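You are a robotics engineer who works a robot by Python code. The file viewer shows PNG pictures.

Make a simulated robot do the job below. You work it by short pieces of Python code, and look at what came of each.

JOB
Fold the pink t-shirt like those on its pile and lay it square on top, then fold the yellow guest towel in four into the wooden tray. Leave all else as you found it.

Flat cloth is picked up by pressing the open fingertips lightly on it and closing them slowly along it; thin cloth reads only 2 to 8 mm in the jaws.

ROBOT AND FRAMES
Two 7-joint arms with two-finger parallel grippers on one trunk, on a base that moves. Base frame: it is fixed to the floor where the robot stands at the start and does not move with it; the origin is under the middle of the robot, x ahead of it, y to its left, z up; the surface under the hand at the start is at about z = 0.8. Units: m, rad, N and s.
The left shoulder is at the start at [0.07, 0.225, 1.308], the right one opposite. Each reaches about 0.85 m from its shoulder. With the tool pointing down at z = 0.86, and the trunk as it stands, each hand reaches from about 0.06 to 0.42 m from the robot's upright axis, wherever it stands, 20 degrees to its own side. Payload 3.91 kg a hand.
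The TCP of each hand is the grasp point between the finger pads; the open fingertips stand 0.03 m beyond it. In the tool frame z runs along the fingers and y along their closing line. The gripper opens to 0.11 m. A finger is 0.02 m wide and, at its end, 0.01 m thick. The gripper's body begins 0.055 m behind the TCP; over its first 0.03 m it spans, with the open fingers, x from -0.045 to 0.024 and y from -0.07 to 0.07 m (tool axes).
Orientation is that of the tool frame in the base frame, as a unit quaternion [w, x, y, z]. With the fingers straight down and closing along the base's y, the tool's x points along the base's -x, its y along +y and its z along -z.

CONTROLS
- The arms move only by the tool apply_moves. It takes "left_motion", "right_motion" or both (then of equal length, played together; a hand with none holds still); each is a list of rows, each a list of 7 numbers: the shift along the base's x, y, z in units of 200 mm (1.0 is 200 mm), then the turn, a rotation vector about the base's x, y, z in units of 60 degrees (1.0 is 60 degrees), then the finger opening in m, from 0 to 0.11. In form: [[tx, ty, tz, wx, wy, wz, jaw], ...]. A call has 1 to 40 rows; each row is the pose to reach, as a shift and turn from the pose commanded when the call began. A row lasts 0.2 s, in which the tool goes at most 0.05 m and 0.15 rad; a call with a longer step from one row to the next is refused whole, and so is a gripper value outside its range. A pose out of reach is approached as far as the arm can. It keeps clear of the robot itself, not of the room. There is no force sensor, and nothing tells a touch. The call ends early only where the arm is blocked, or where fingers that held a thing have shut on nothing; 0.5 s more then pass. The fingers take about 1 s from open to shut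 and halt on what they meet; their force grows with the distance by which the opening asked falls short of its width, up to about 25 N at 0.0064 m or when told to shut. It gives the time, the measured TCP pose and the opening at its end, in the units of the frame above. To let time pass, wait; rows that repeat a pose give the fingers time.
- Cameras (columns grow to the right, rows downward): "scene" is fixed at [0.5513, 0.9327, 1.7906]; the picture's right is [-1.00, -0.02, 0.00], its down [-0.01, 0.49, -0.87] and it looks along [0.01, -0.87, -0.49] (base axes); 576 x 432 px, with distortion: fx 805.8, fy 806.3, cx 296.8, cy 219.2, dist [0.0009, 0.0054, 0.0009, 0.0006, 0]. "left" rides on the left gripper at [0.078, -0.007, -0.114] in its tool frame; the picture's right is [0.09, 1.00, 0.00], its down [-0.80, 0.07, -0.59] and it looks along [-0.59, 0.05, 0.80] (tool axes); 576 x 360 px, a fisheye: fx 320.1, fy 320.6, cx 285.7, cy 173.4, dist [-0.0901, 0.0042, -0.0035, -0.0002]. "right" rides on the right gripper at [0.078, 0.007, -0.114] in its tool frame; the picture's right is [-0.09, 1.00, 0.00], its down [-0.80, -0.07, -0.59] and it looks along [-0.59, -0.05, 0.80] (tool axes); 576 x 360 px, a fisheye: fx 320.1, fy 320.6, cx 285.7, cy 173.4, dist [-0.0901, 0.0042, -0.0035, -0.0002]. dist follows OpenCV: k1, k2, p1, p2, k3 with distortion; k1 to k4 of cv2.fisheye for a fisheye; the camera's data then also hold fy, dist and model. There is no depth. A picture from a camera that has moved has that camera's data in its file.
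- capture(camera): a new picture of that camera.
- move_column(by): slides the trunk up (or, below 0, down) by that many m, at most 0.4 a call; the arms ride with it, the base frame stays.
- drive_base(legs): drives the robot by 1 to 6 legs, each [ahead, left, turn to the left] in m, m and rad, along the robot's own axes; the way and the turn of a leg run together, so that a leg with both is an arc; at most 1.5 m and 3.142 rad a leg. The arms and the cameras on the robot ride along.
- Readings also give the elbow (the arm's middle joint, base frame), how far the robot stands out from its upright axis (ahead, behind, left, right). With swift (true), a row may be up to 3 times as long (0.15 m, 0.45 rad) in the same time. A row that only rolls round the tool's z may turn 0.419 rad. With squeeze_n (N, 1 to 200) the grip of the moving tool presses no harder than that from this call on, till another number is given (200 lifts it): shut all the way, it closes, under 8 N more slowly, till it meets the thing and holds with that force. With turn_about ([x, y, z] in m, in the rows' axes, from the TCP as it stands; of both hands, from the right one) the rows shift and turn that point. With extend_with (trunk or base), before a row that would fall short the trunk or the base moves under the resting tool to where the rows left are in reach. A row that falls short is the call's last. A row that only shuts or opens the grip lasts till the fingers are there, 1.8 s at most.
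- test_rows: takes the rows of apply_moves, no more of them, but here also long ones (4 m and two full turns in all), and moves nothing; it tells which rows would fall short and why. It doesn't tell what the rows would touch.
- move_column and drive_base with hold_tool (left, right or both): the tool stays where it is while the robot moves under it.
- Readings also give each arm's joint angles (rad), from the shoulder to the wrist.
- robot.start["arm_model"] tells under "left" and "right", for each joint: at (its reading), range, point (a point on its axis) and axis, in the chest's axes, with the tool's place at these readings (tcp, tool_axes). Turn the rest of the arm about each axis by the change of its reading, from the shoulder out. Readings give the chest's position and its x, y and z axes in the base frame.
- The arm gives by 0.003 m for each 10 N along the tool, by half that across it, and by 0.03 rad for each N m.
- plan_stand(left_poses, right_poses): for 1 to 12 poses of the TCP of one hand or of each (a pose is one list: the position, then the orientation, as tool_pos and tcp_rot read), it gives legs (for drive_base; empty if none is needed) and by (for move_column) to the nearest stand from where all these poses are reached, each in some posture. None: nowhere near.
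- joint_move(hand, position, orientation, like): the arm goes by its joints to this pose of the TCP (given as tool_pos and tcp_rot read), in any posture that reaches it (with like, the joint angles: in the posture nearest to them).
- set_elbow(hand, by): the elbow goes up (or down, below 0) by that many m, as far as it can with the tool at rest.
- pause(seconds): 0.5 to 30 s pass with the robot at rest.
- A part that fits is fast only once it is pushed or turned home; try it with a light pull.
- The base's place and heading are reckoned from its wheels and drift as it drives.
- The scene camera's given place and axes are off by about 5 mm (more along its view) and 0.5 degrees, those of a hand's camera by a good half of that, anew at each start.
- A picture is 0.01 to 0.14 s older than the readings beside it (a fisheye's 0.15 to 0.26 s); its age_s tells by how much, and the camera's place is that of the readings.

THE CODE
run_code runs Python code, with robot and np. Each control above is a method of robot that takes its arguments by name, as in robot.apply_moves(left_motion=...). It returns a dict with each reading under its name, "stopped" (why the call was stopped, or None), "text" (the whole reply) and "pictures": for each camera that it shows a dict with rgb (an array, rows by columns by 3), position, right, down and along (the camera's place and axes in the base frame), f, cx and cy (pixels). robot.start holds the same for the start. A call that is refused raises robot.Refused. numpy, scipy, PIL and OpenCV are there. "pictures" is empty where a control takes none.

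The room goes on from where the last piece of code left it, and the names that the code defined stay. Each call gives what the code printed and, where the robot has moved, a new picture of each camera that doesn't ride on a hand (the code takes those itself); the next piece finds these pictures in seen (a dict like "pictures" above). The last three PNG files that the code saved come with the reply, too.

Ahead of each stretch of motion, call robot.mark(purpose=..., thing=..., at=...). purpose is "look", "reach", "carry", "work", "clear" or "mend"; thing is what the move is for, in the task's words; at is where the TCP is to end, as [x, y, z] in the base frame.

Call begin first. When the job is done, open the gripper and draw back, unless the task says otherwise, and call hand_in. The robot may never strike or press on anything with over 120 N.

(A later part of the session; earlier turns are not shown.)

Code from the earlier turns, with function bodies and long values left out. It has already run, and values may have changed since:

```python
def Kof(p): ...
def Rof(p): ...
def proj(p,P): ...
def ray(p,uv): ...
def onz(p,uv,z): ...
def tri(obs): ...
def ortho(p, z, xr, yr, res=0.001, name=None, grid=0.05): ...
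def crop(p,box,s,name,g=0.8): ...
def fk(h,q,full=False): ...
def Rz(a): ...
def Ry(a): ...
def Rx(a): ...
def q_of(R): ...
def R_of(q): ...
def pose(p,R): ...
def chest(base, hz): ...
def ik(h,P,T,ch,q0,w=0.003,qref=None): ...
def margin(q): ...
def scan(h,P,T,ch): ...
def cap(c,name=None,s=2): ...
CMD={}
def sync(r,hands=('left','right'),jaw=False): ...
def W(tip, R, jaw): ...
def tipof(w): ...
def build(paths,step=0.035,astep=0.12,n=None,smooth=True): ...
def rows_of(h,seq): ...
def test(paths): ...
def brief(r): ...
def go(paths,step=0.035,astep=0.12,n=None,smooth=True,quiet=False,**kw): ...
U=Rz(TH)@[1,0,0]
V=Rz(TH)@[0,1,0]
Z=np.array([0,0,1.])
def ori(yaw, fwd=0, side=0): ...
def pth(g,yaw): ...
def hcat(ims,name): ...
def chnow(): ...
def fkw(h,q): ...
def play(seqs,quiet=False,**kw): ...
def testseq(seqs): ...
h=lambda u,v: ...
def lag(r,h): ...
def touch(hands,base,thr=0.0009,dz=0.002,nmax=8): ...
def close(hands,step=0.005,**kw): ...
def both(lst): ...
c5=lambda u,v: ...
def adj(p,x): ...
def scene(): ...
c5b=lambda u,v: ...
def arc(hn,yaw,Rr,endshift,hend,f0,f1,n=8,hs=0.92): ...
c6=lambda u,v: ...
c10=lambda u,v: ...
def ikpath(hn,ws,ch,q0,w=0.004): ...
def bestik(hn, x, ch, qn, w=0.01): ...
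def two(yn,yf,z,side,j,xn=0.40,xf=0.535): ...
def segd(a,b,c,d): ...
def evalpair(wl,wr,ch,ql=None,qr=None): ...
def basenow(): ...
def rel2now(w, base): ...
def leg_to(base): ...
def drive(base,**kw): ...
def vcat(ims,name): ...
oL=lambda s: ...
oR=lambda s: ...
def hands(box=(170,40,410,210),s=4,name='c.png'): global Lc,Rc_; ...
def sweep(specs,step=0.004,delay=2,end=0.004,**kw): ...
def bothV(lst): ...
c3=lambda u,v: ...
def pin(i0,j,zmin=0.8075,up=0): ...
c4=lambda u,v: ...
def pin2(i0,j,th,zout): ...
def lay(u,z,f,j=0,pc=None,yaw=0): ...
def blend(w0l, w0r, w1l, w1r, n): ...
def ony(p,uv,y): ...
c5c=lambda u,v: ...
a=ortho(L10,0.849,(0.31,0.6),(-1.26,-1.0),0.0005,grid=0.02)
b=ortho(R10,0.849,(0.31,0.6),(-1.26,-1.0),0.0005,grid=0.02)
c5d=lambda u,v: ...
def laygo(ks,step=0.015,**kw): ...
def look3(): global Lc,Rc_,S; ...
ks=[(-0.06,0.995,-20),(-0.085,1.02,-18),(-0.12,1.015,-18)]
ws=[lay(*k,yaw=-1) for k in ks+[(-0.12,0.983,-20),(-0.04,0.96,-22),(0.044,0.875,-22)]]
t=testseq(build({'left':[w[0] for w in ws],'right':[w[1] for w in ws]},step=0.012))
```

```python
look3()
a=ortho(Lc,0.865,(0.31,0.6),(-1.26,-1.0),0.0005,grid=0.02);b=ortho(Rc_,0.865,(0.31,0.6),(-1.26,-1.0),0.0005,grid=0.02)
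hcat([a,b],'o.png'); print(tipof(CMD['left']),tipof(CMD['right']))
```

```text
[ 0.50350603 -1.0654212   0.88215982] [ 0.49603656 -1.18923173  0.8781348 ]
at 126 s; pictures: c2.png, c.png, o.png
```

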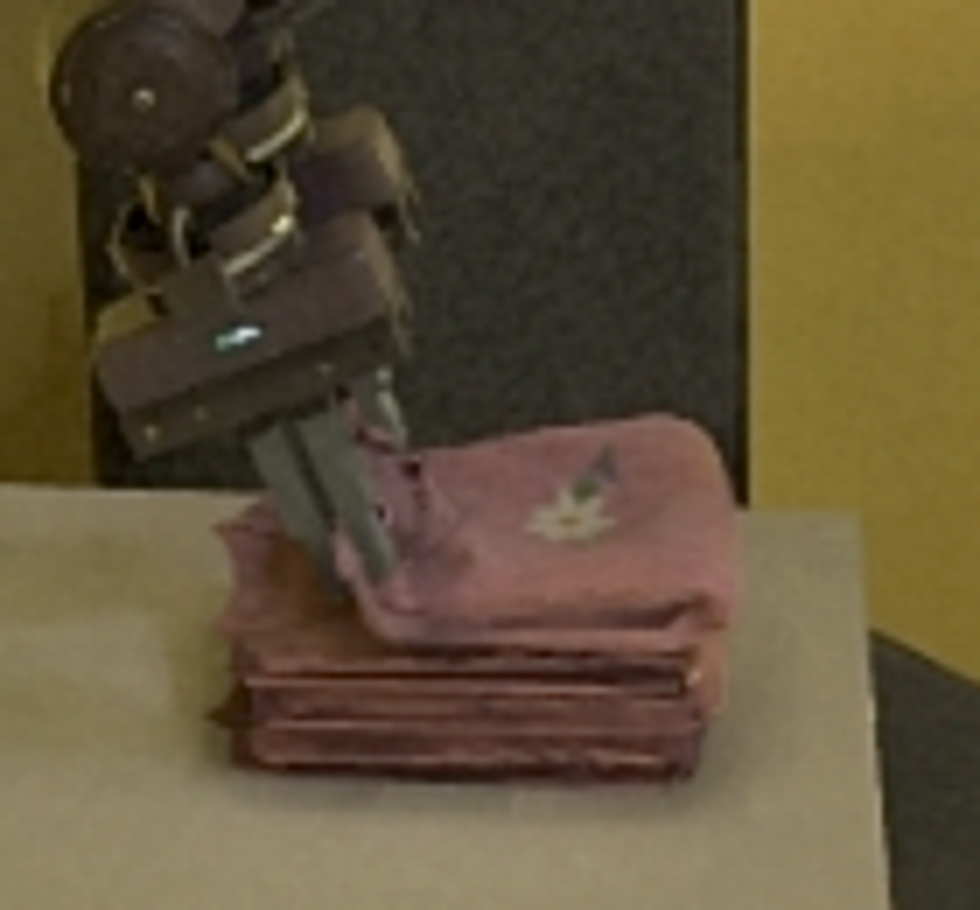

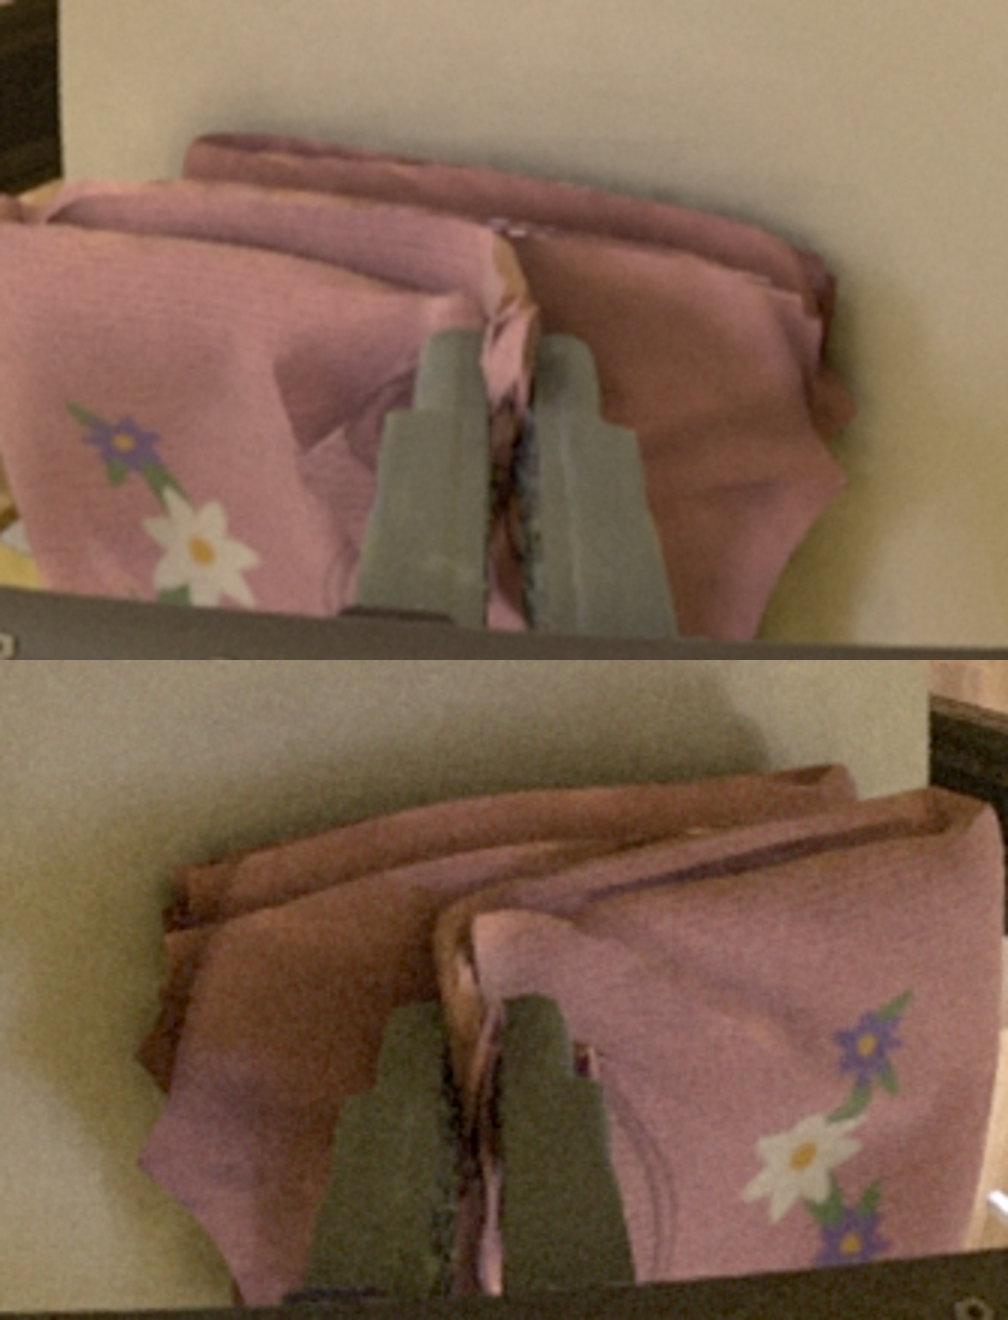

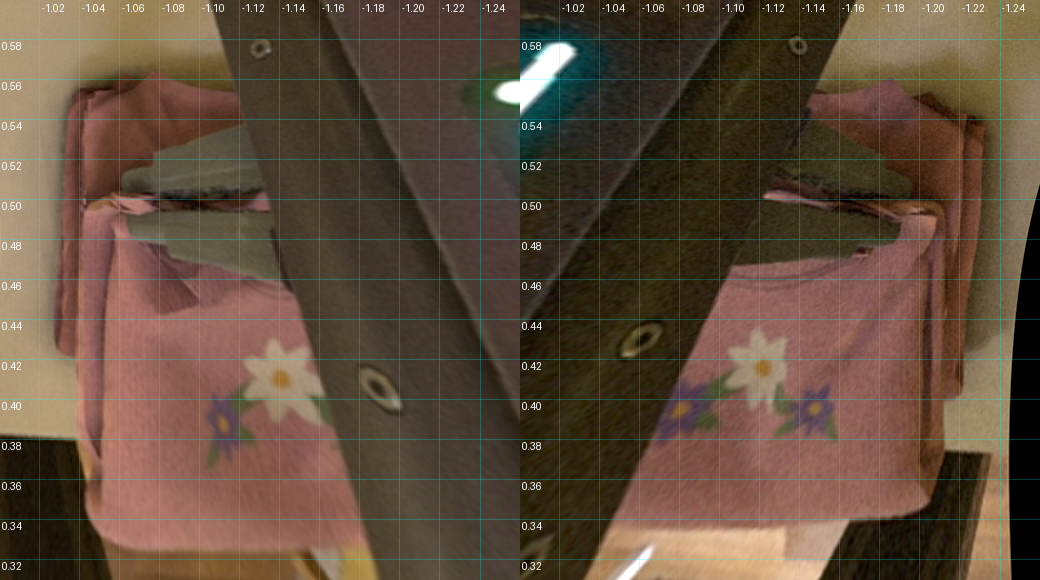

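```python
tl=tipof(CMD['left']);tr=tipof(CMD['right']); tl[2]=tr[2]=0.881
def rel(lst): return {'left':[W(tl+a*U+c*Z+b*V,Rz(-1)@ori(-90,f),j) for a,b,c,f,j in lst],'right':[W(tr+a*U+c*Z-b*V,Rz(-1)@ori(90,f),j) for a,b,c,f,j in lst]}
p=rel([(0.02,0,0.003,-16,0.028),(0.055,0.002,0.006,-6,0.028),(0.06,0.012,0.04,0,0.028),(0.03,0.03,0.09,0,0.028)])
t=testseq(build(p,step=0.01)); print(t)
if t=='every row is in reach':
    robot.mark(purpose='clear',thing='pink t-shirt',at=[0.535,-1.04,1.0])
    r=play({hn:[(CMD[hn][0],CMD[hn][1],0.026)] for hn in ('left','right')},quiet=True)
    r=go(p,step=[0.008,0.008,0.02,0.025])
    S=scene();crop(S,(280,100,400,200),8,'c2.png'); hands((100,0,476,230),3)
```

```text
every row is in reach
left tip [ 0.5338 -1.0366  0.9715] err [-0.0015  0.0006  0.0005] aerr 0.007 jaw 0.0292 q [1.899, 0.267, -2.152, 1.639, -1.061, 0.276, 1.346] el [0.412, -0.802, 1.394]
right tip [ 0.523  -1.2202  0.9715] err [-0.0015  0.0006  0.0005] aerr 0.007 jaw 0.0264 q [1.895, 0.452, -2.149, 1.714, -1.098, 0.222, 1.239] el [0.356, -1.429, 1.387]
t 130.2 stopped None chest [0.0479, -1.068, 1.3089] base [0.0417, -1.0703, -0.064]
at 130 s; pictures: scene, c2.png, c.png
```

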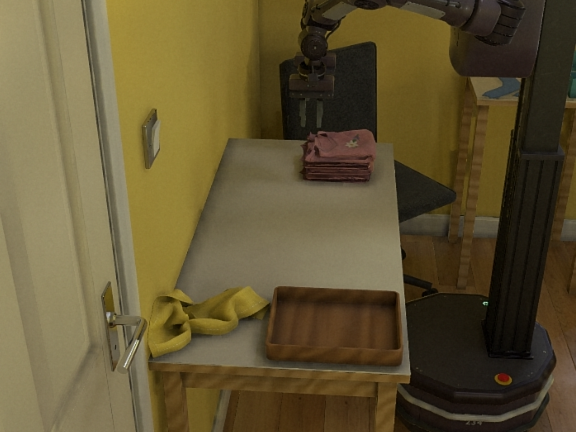

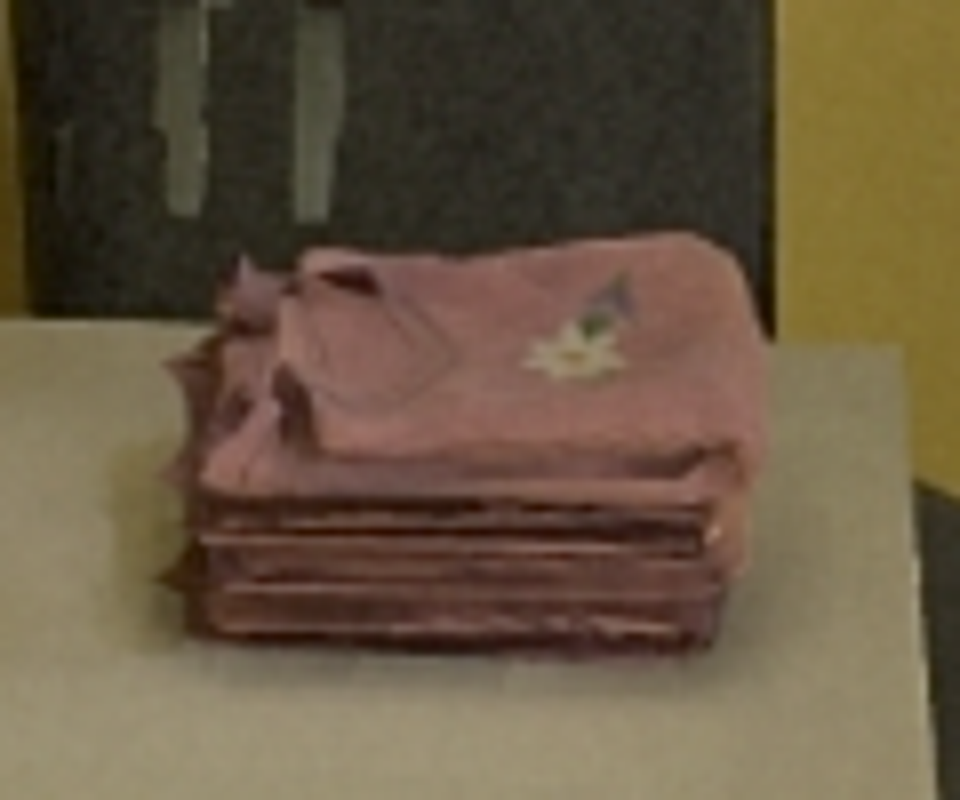

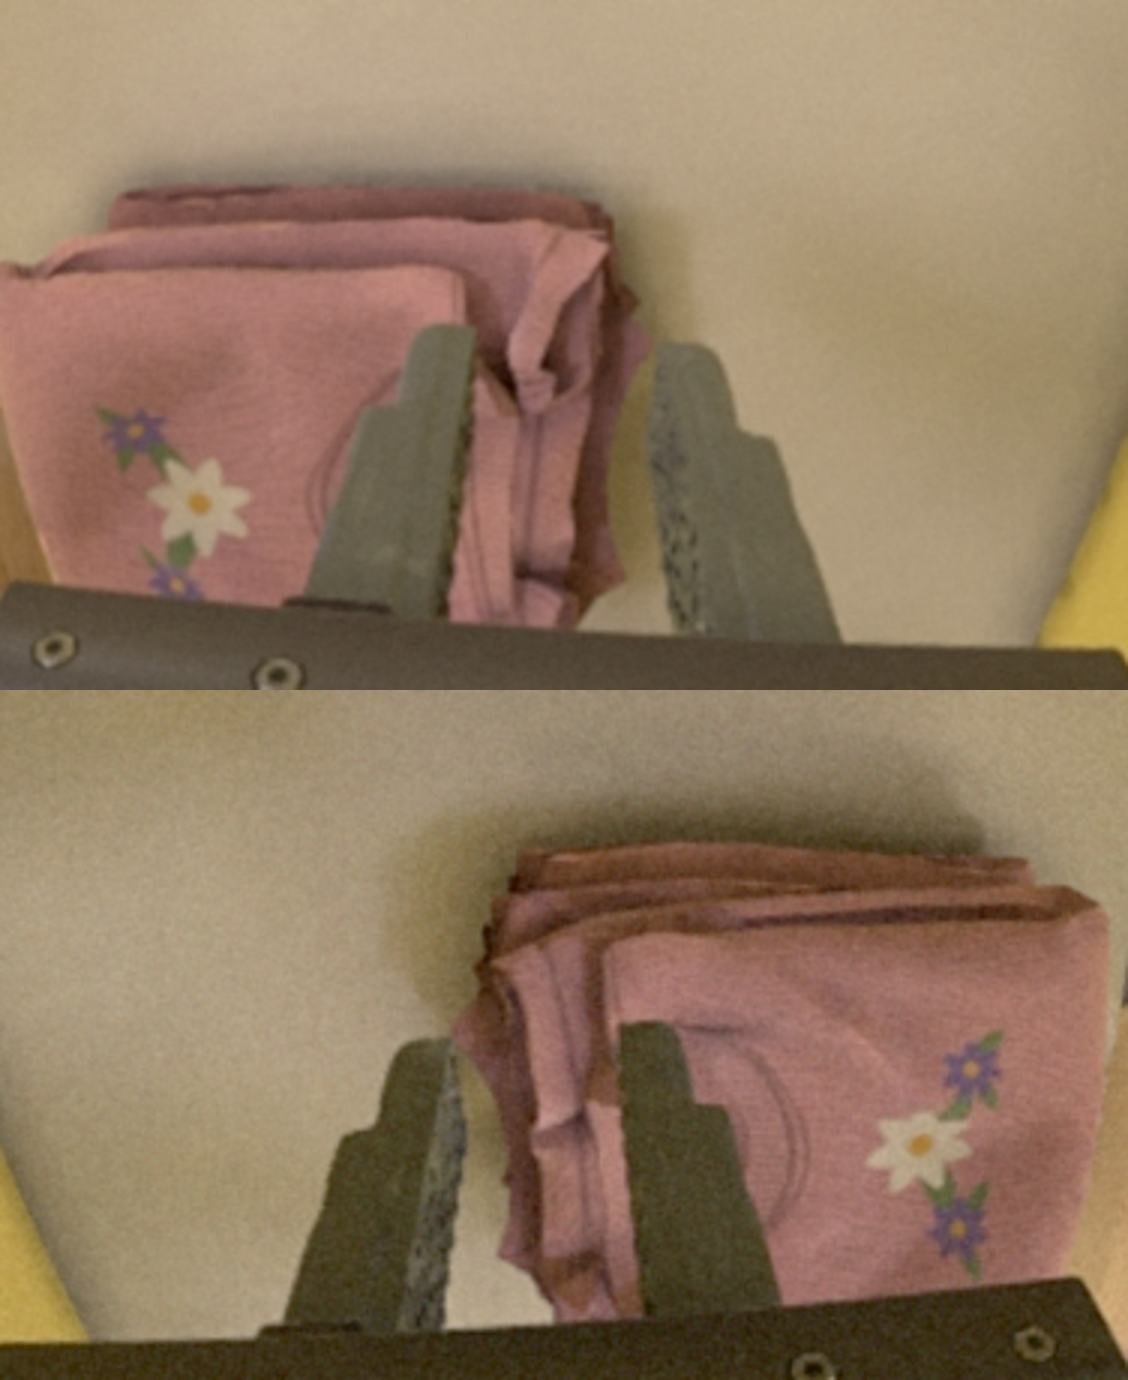

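```python
c8=lambda u,v:(280+u/8-.44,100+v/8-.44)
print('flower',tri([(Lc,c3(199,503)),(Rc_,c3(920,1144-690)),(S,c8(572,357))]))
print('violetL',tri([(Lc,c3(137,430)),(Rc_,c3(957,1228-690))]))
print('violetR',tri([(Lc,c3(176,583)),(Rc_,c3(971,1071-690))]))
print('shoulder L',tri([(Lc,c3(464,272)),(S,c8(318,452))]))
print('shoulder R',tri([(Rc_,c3(605,947-690)),(S,c8(300,258))]))
print('hem L',tri([(Lc,c3(610,240)),(S,c8(203,468))]))
print('hem R',tri([(Rc_,c3(493,960-690)),(S,c8(243,255))]))
a=ortho(Lc,0.87,(0.31,0.6),(-1.26,-1.0),0.0005,grid=0.02);b=ortho(Rc_,0.87,(0.31,0.6),(-1.26,-1.0),0.0005,grid=0.02)
hcat([a,b],'o.png')
crop(S,(295,120,385,190),12,'c2.png',0.65)
vcat([crop(Lc,(200,60,330,215),6,'x.png',0.65),crop(Rc_,(240,60,380,215),6,'x.png',0.65)],'c.png')
```

```text
flower (array([ 0.42326563, -1.12890965,  0.87675382]), [0.0031, 0.0013, 0.0027])
violetL (array([ 0.40753561, -1.09717606,  0.8808232 ]), [0.0014, 0.0014])
violetR (array([ 0.40793849, -1.15741156,  0.88154782]), [0.0015, 0.0015])
shoulder L (array([ 0.51203471, -1.05157955,  0.87596383]), [0.0023, 0.0023])
shoulder R (array([ 0.51645979, -1.20723769,  0.87982558]), [0.0032, 0.0032])
hem L (array([ 0.55066726, -1.04325389,  0.87289844]), [0.0022, 0.0022])
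hem R (array([ 0.54131374, -1.20840066,  0.88045953]), [0.0014, 0.0014])
at 130 s; pictures: c2.png, x.png, c.png
```

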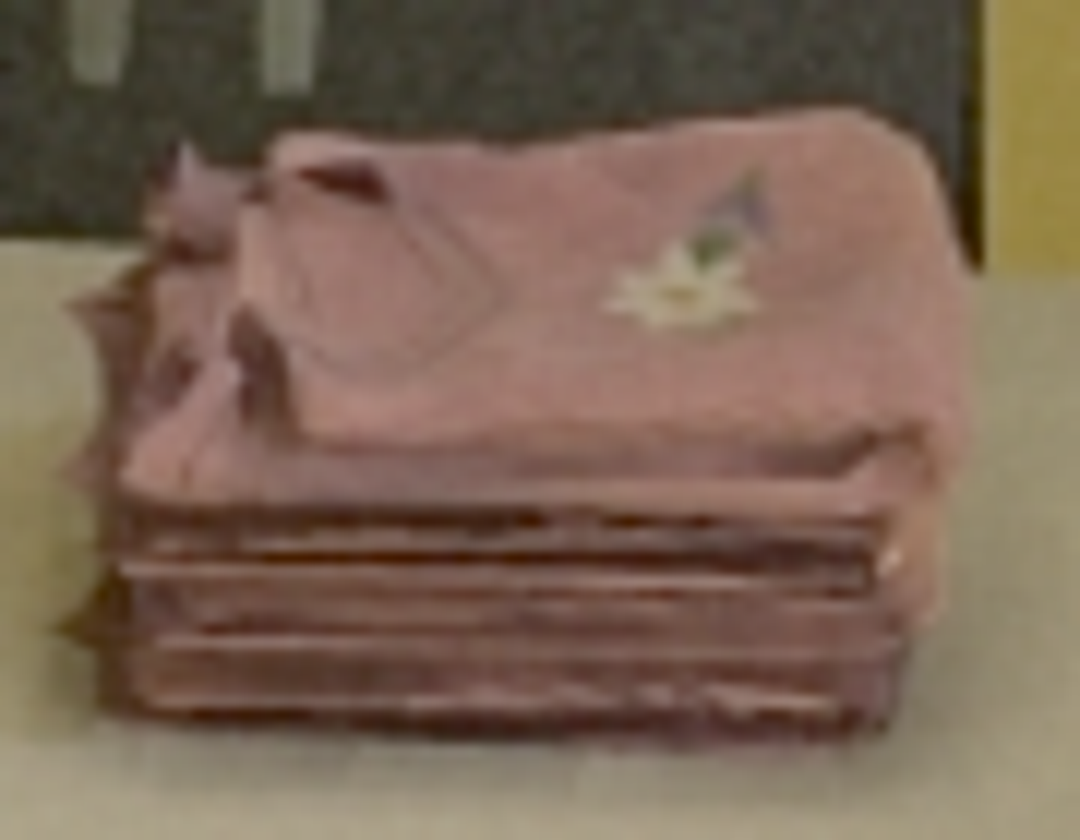

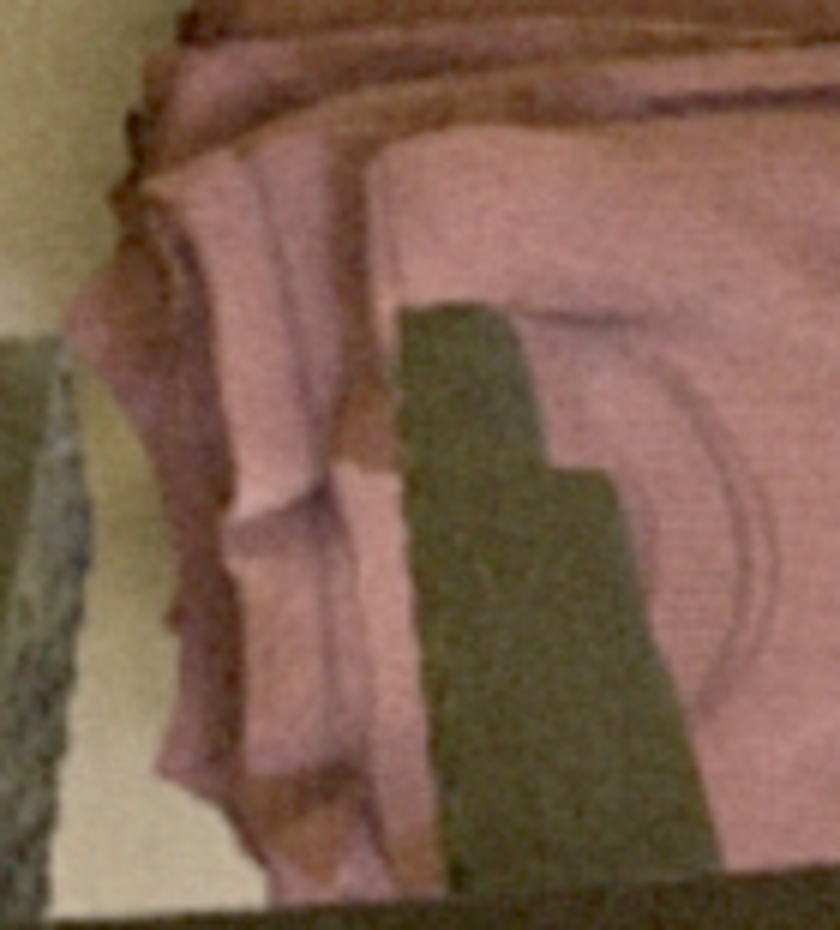

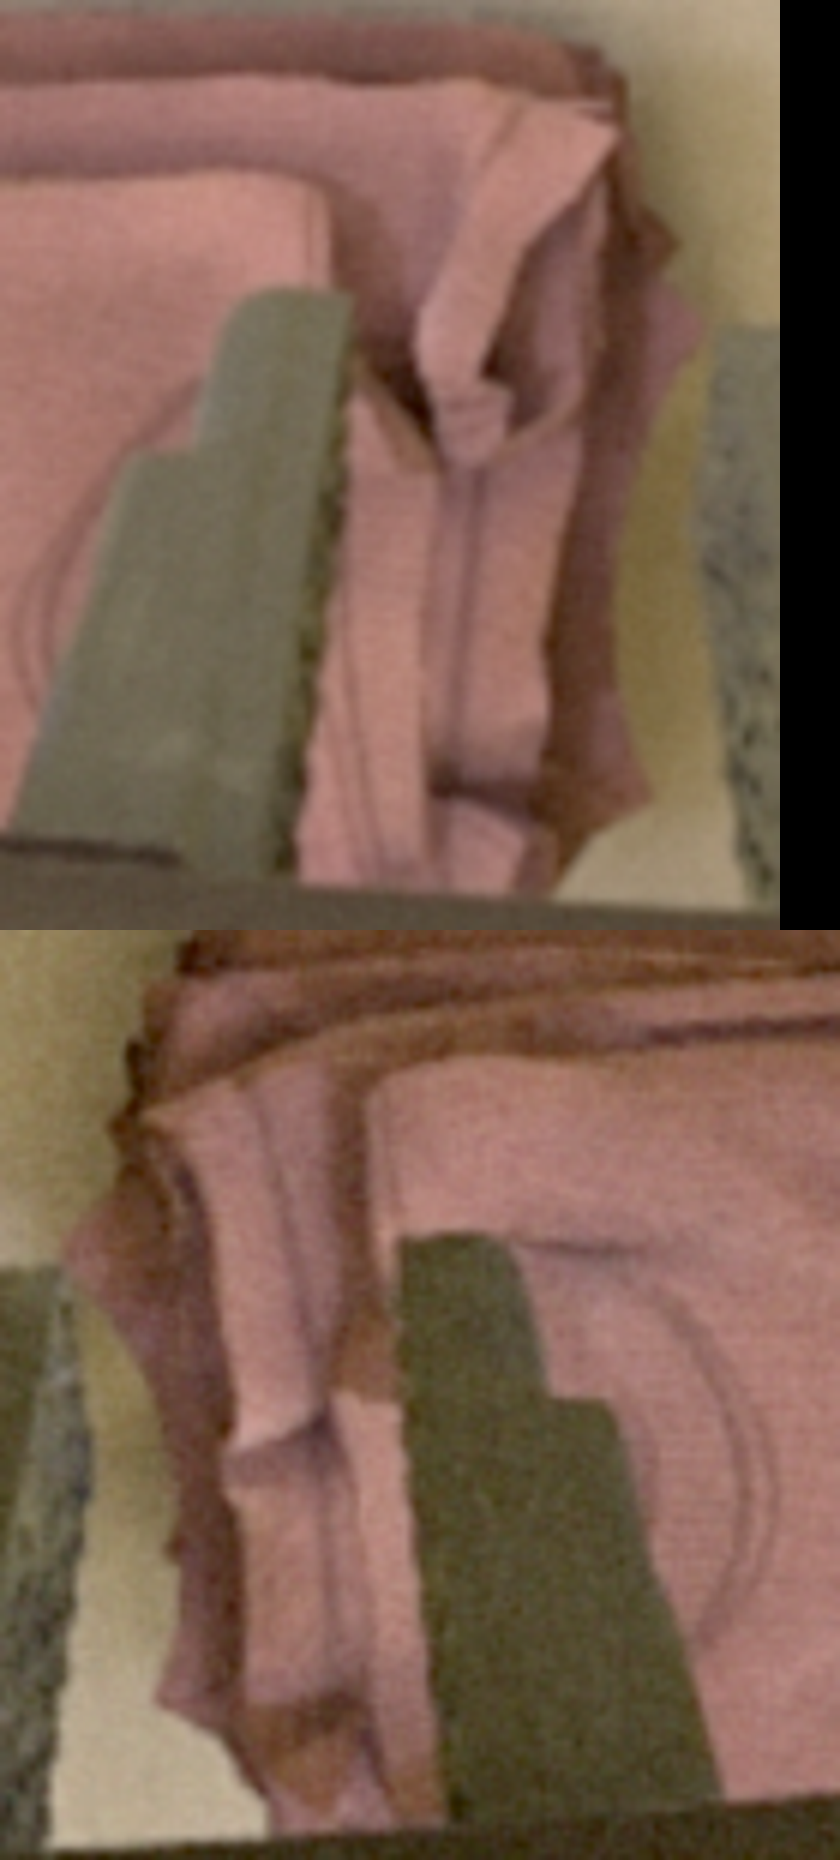

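```python
def oCL(f=0,s=10): return ori(-90,f,-s)
def oCR(f=0,s=10): return ori(90,f,s)
robot.mark(purpose='mend',thing='pink t-shirt',at=[0.51,-1.08,0.95])
p={'left':[W((0.512,-1.078,0.92),oCL(),0.06)],'right':[W((0.506,-1.178,0.92),oCR(),0.06)]}
t=testseq(build({'left':p['left']+[W((0.512,-1.08,0.875),oCL(),0.05),W((0.555,-1.08,0.875),oCL(-8),0.0)],'right':p['right']+[W((0.506,-1.177,0.875),oCR(),0.05),W((0.55,-1.177,0.875),oCR(-8),0.0)]},step=0.015)); print(t)
if t=='every row is in reach':
    r=go(p,step=0.02)
    S=scene(); hands((170,50,410,220),4)
    crop(S,(295,120,385,190),12,'c2.png',0.65)
```

```text
every row is in reach
left tip [ 0.511  -1.0775  0.9204] err [-0.001   0.0004  0.0005] aerr 0.003 jaw 0.0602 q [1.759, 0.305, -2.143, 1.67, -0.873, 0.159, 1.379] el [0.419, -0.792, 1.353]
right tip [ 0.5063 -1.1781  0.9201] err [ 0.0003 -0.0001  0.0002] aerr 0.003 jaw 0.0602 q [1.759, 0.49, -2.149, 1.74, -0.897, 0.138, 1.236] el [0.359, -1.44, 1.349]
t 132.0 stopped None chest [0.0484, -1.0681, 1.3085] base [0.0417, -1.0703, -0.064]
at 132 s; pictures: scene, c.png, c2.png
```

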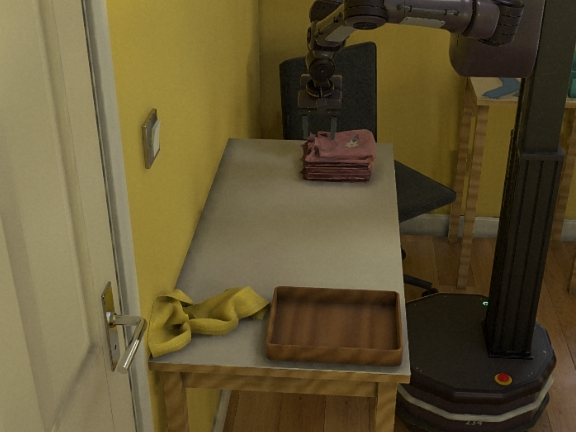

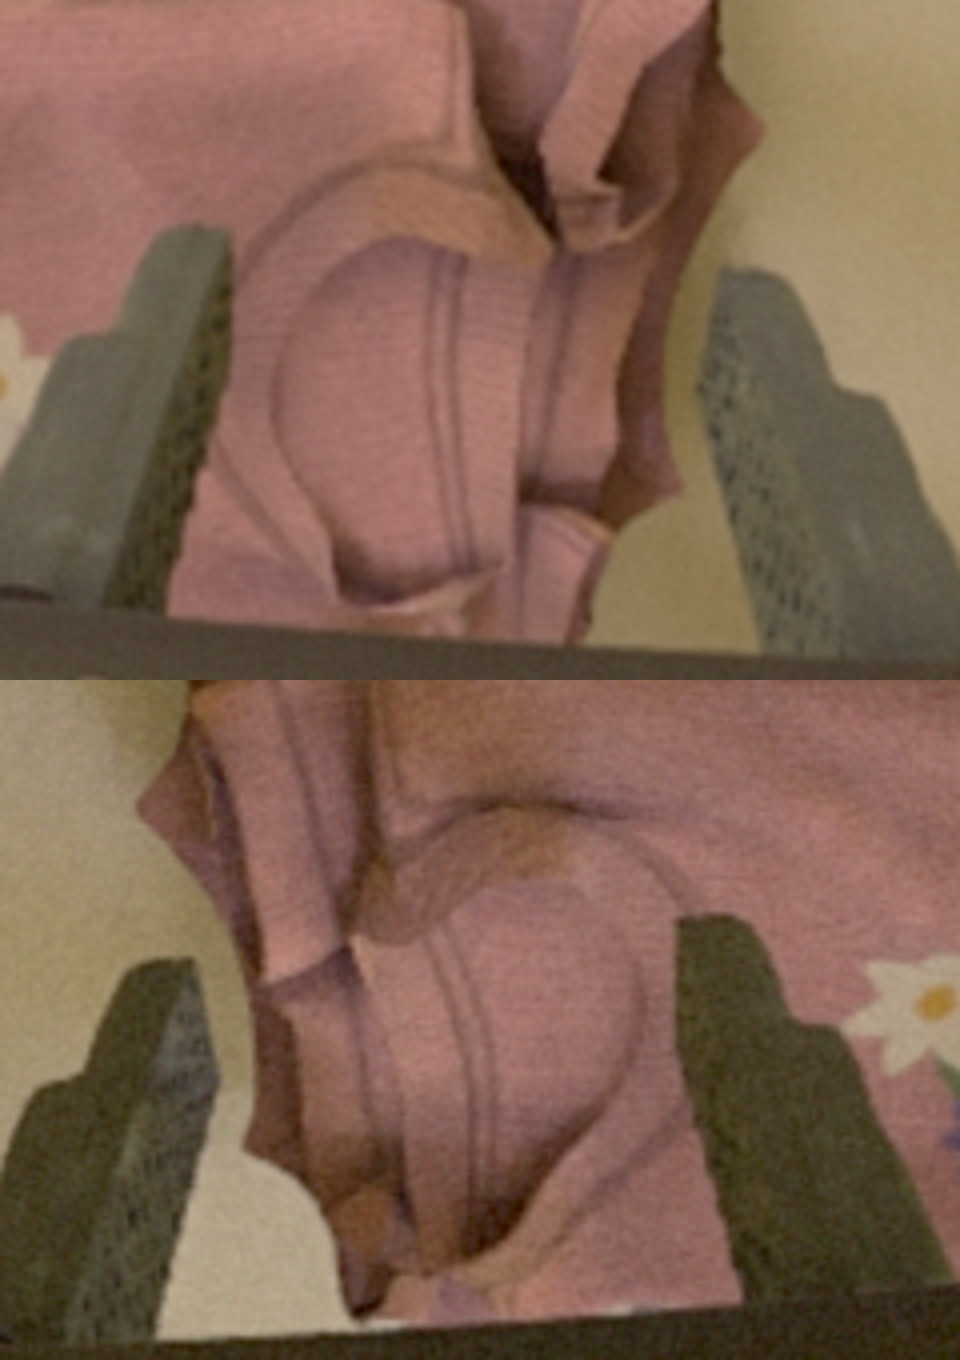

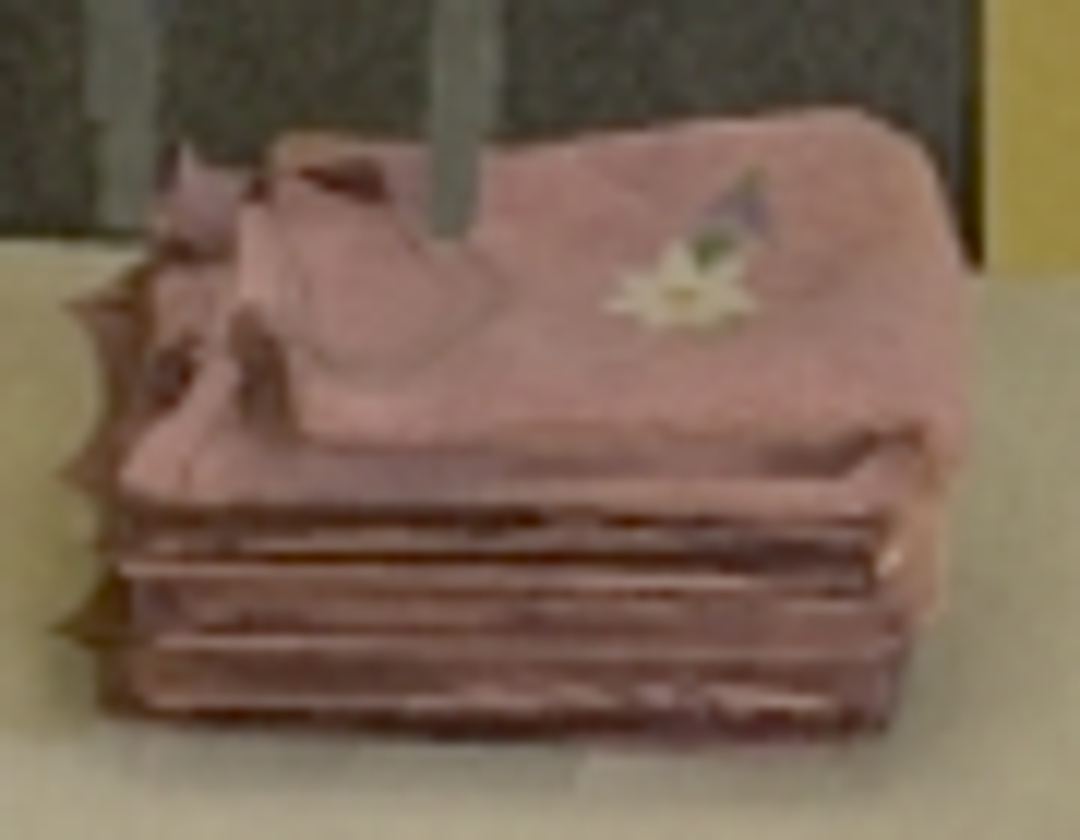

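```python
c4b=lambda u,v:(170+u/4-.375,50+v/4-.375); c12=lambda u,v:(295+u/12-.46,120+v/12-.46)
print('tipL',tri([(Lc,c4b(551,266)),(Rc_,c4b(400,1282-680))]),tri([(Lc,c4b(551,266)),(S,c12(240,305))]))
print('tipR',tri([(Lc,c4b(500,568)),(Rc_,c4b(355,935-680))]))
print('pile tipR',tri([(Lc,c4b(683,490)),(Rc_,c4b(136,807-680))]))
print('pile tipL',tri([(Lc,c4b(767,130)),(Rc_,c4b(244,1147-680))]))
print('hemflapR',tri([(Lc,c4b(613,533)),(Rc_,c4b(265,982-680))]))
print('hemflapL',tri([(Lc,c4b(620,243)),(Rc_,c4b(335,1205-680))]))
a=ortho(Lc,0.878,(0.45,0.59),(-1.22,-1.03),0.0003,grid=0.02);b=ortho(Rc_,0.878,(0.45,0.59),(-1.22,-1.03),0.0003,grid=0.02)
hcat([a,b],'o.png')
```

```text
tipL (array([ 0.52824971, -1.08886425,  0.8921074 ]), [0.0035, 0.0035]) (array([ 0.52607437, -1.08918284,  0.8910767 ]), [0.0013, 0.0013])
tipR (array([ 0.52298711, -1.16590119,  0.88570841]), [0.002, 0.002])
pile tipR (array([ 0.56400545, -1.17770486,  0.85127106]), [0.0011, 0.0011])
pile tipL (array([ 0.56760167, -1.08677514,  0.84741177]), [0.0012, 0.0012])
hemflapR (array([ 0.54225792, -1.15721178,  0.88302906]), [0.0002, 0.0002])
hemflapL (array([ 0.54073605, -1.09531353,  0.87584387]), [0.0034, 0.0034])
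at 132 s; pictures: o.png
```

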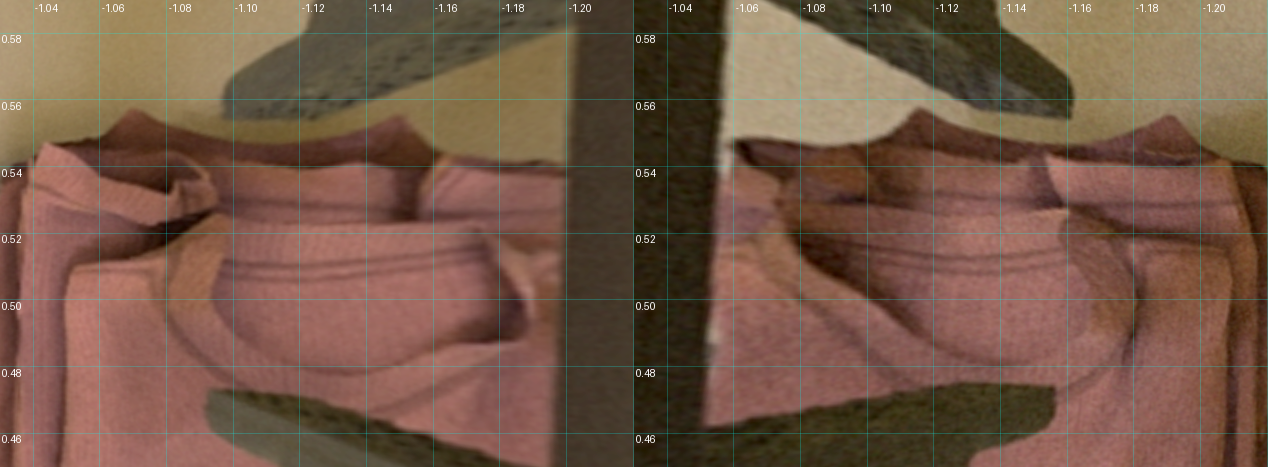

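```python
g=np.array([0.514,-1.127,0.872])
p={'left':[W((0.50,-0.98,0.95),ori(-90),0.05),W((0.48,-0.88,0.97),ori(-90),0.05),W((0.48,-0.87,0.97),ori(-90),0.05)],'right':[W((0.51,-1.16,0.915),ori(90,0,5),0.045),W(g+0.025*Z,ori(90),0.036),W(g,ori(90),0.036)]}
sq=build(p,step=[0.025,0.025,0.008]); t=testseq(sq); print(t)
if t=='every row is in reach':
    robot.mark(purpose='mend',thing='pink t-shirt',at=list(g+0.03*Z))
    r=play(sq)
    S=scene(); Rc_=cap('right'); crop(Rc_,(170,30,410,220),4,'c.png',0.7)
    crop(S,(295,120,385,190),12,'c2.png',0.65)
```

```text
every row is in reach
left tip [ 0.4803 -0.8705  0.9703] err [ 0.0003 -0.0004  0.0003] aerr 0.005 jaw 0.0502 q [1.943, 0.862, -2.182, 2.014, -1.176, 0.079, 1.103] el [0.338, -0.643, 1.374]
right tip [ 0.5138 -1.1272  0.8723] err [-0.0003 -0.0002  0.0003] aerr 0.003 jaw 0.0348 q [1.642, 0.15, -2.161, 1.482, -0.997, 0.112, 1.339] el [0.394, -1.344, 1.32]
t 135.7 stopped None chest [0.048, -1.0664, 1.3093] base [0.0417, -1.0703, -0.064]
at 136 s; pictures: scene, c.png, c2.png
```

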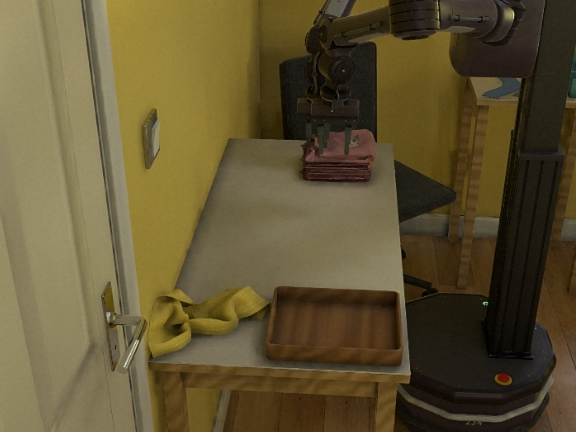

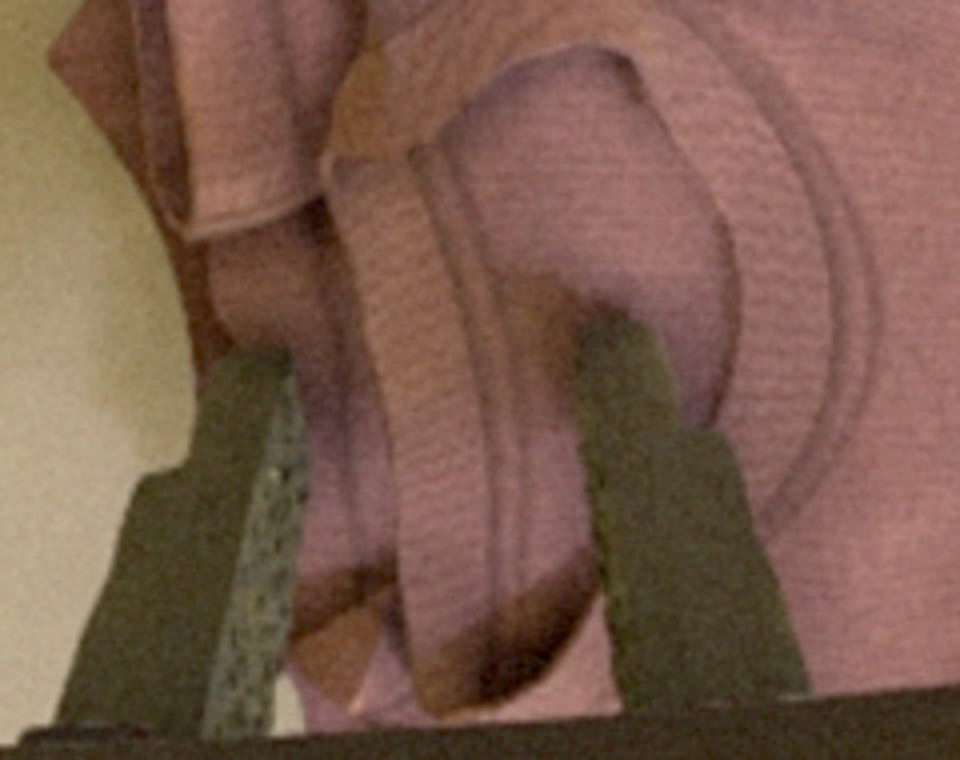

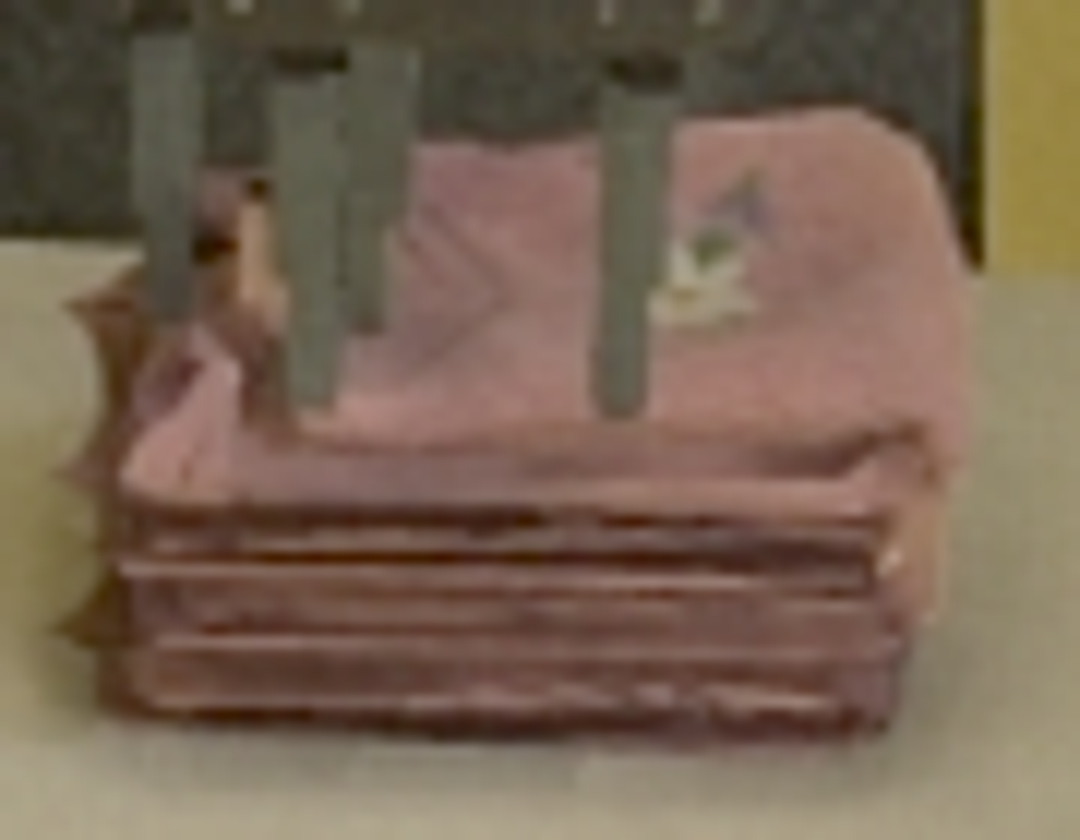

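```python
r=close(['right'],step=0.006,quiet=True)
r=go({'right':[W(g+0.004*U+0.012*Z,ori(90),0)]},step=0.007)
S=scene(); Rc_=cap('right'); crop(Rc_,(170,30,410,220),4,'c.png',0.7)
crop(S,(295,120,385,190),12,'c2.png',0.65)
```

```text
left tip [ 0.4795 -0.8703  0.9703] err [-0.0005 -0.0002  0.0003] aerr 0.005 jaw 0.0502 q [1.943, 0.864, -2.182, 2.016, -1.176, 0.079, 1.103] el [0.337, -0.643, 1.374]
right tip [ 0.5183 -1.1273  0.8846] err [ 0.0002 -0.0001  0.0006] aerr 0.005 jaw 0.0028 q [1.663, 0.159, -2.145, 1.487, -1.016, 0.127, 1.333] el [0.394, -1.346, 1.326]
t 139.4 stopped None chest [0.0479, -1.0662, 1.3093] base [0.0417, -1.0703, -0.064]
at 140 s; pictures: scene, c.png, c2.png
```

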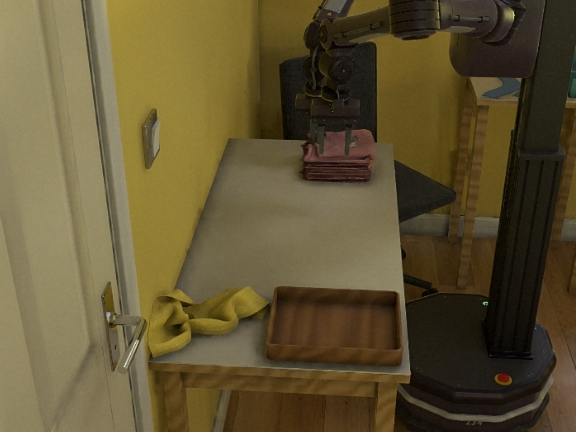

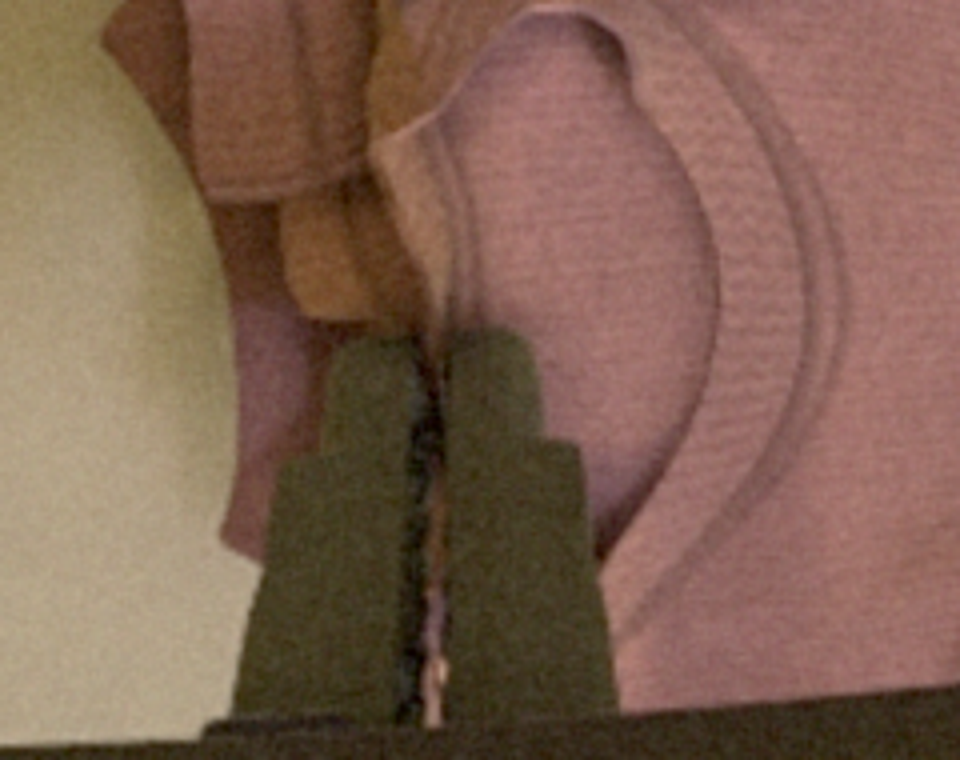

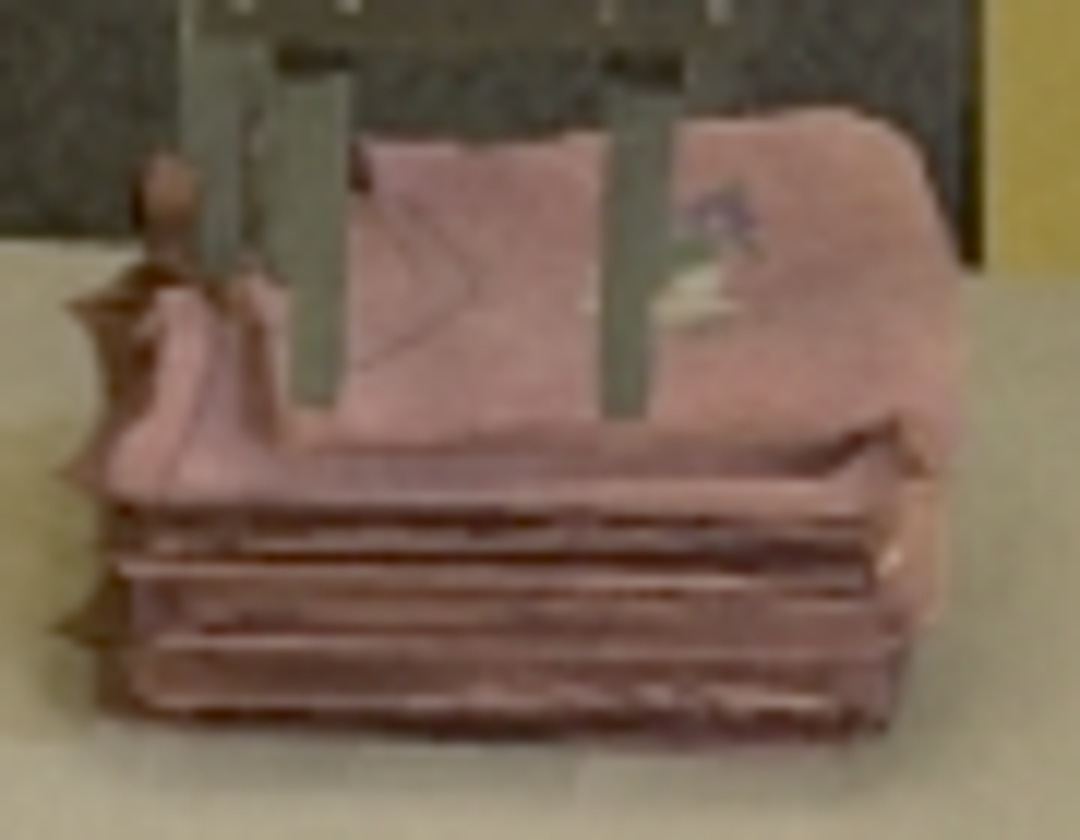

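```python
r=go({'right':[W(g+0.004*U+0.012*Z,ori(90),0.03)]},n=[1])
S=scene(); Rc_=cap('right'); crop(Rc_,(170,30,410,220),4,'c.png',0.7)
crop(S,(295,120,385,190),12,'c2.png',0.65)
```

```text
left tip [ 0.4795 -0.8703  0.9703] err [-0.0005 -0.0002  0.0003] aerr 0.005 jaw 0.0502 q [1.943, 0.864, -2.182, 2.018, -1.176, 0.079, 1.103] el [0.337, -0.643, 1.374]
right tip [ 0.5187 -1.1274  0.8847] err [ 0.0006 -0.0002  0.0007] aerr 0.003 jaw 0.0298 q [1.663, 0.157, -2.145, 1.484, -1.016, 0.129, 1.333] el [0.394, -1.346, 1.326]
t 140.2 stopped None chest [0.048, -1.0662, 1.3093] base [0.0417, -1.0703, -0.064]
at 140 s; pictures: scene, c.png, c2.png
```

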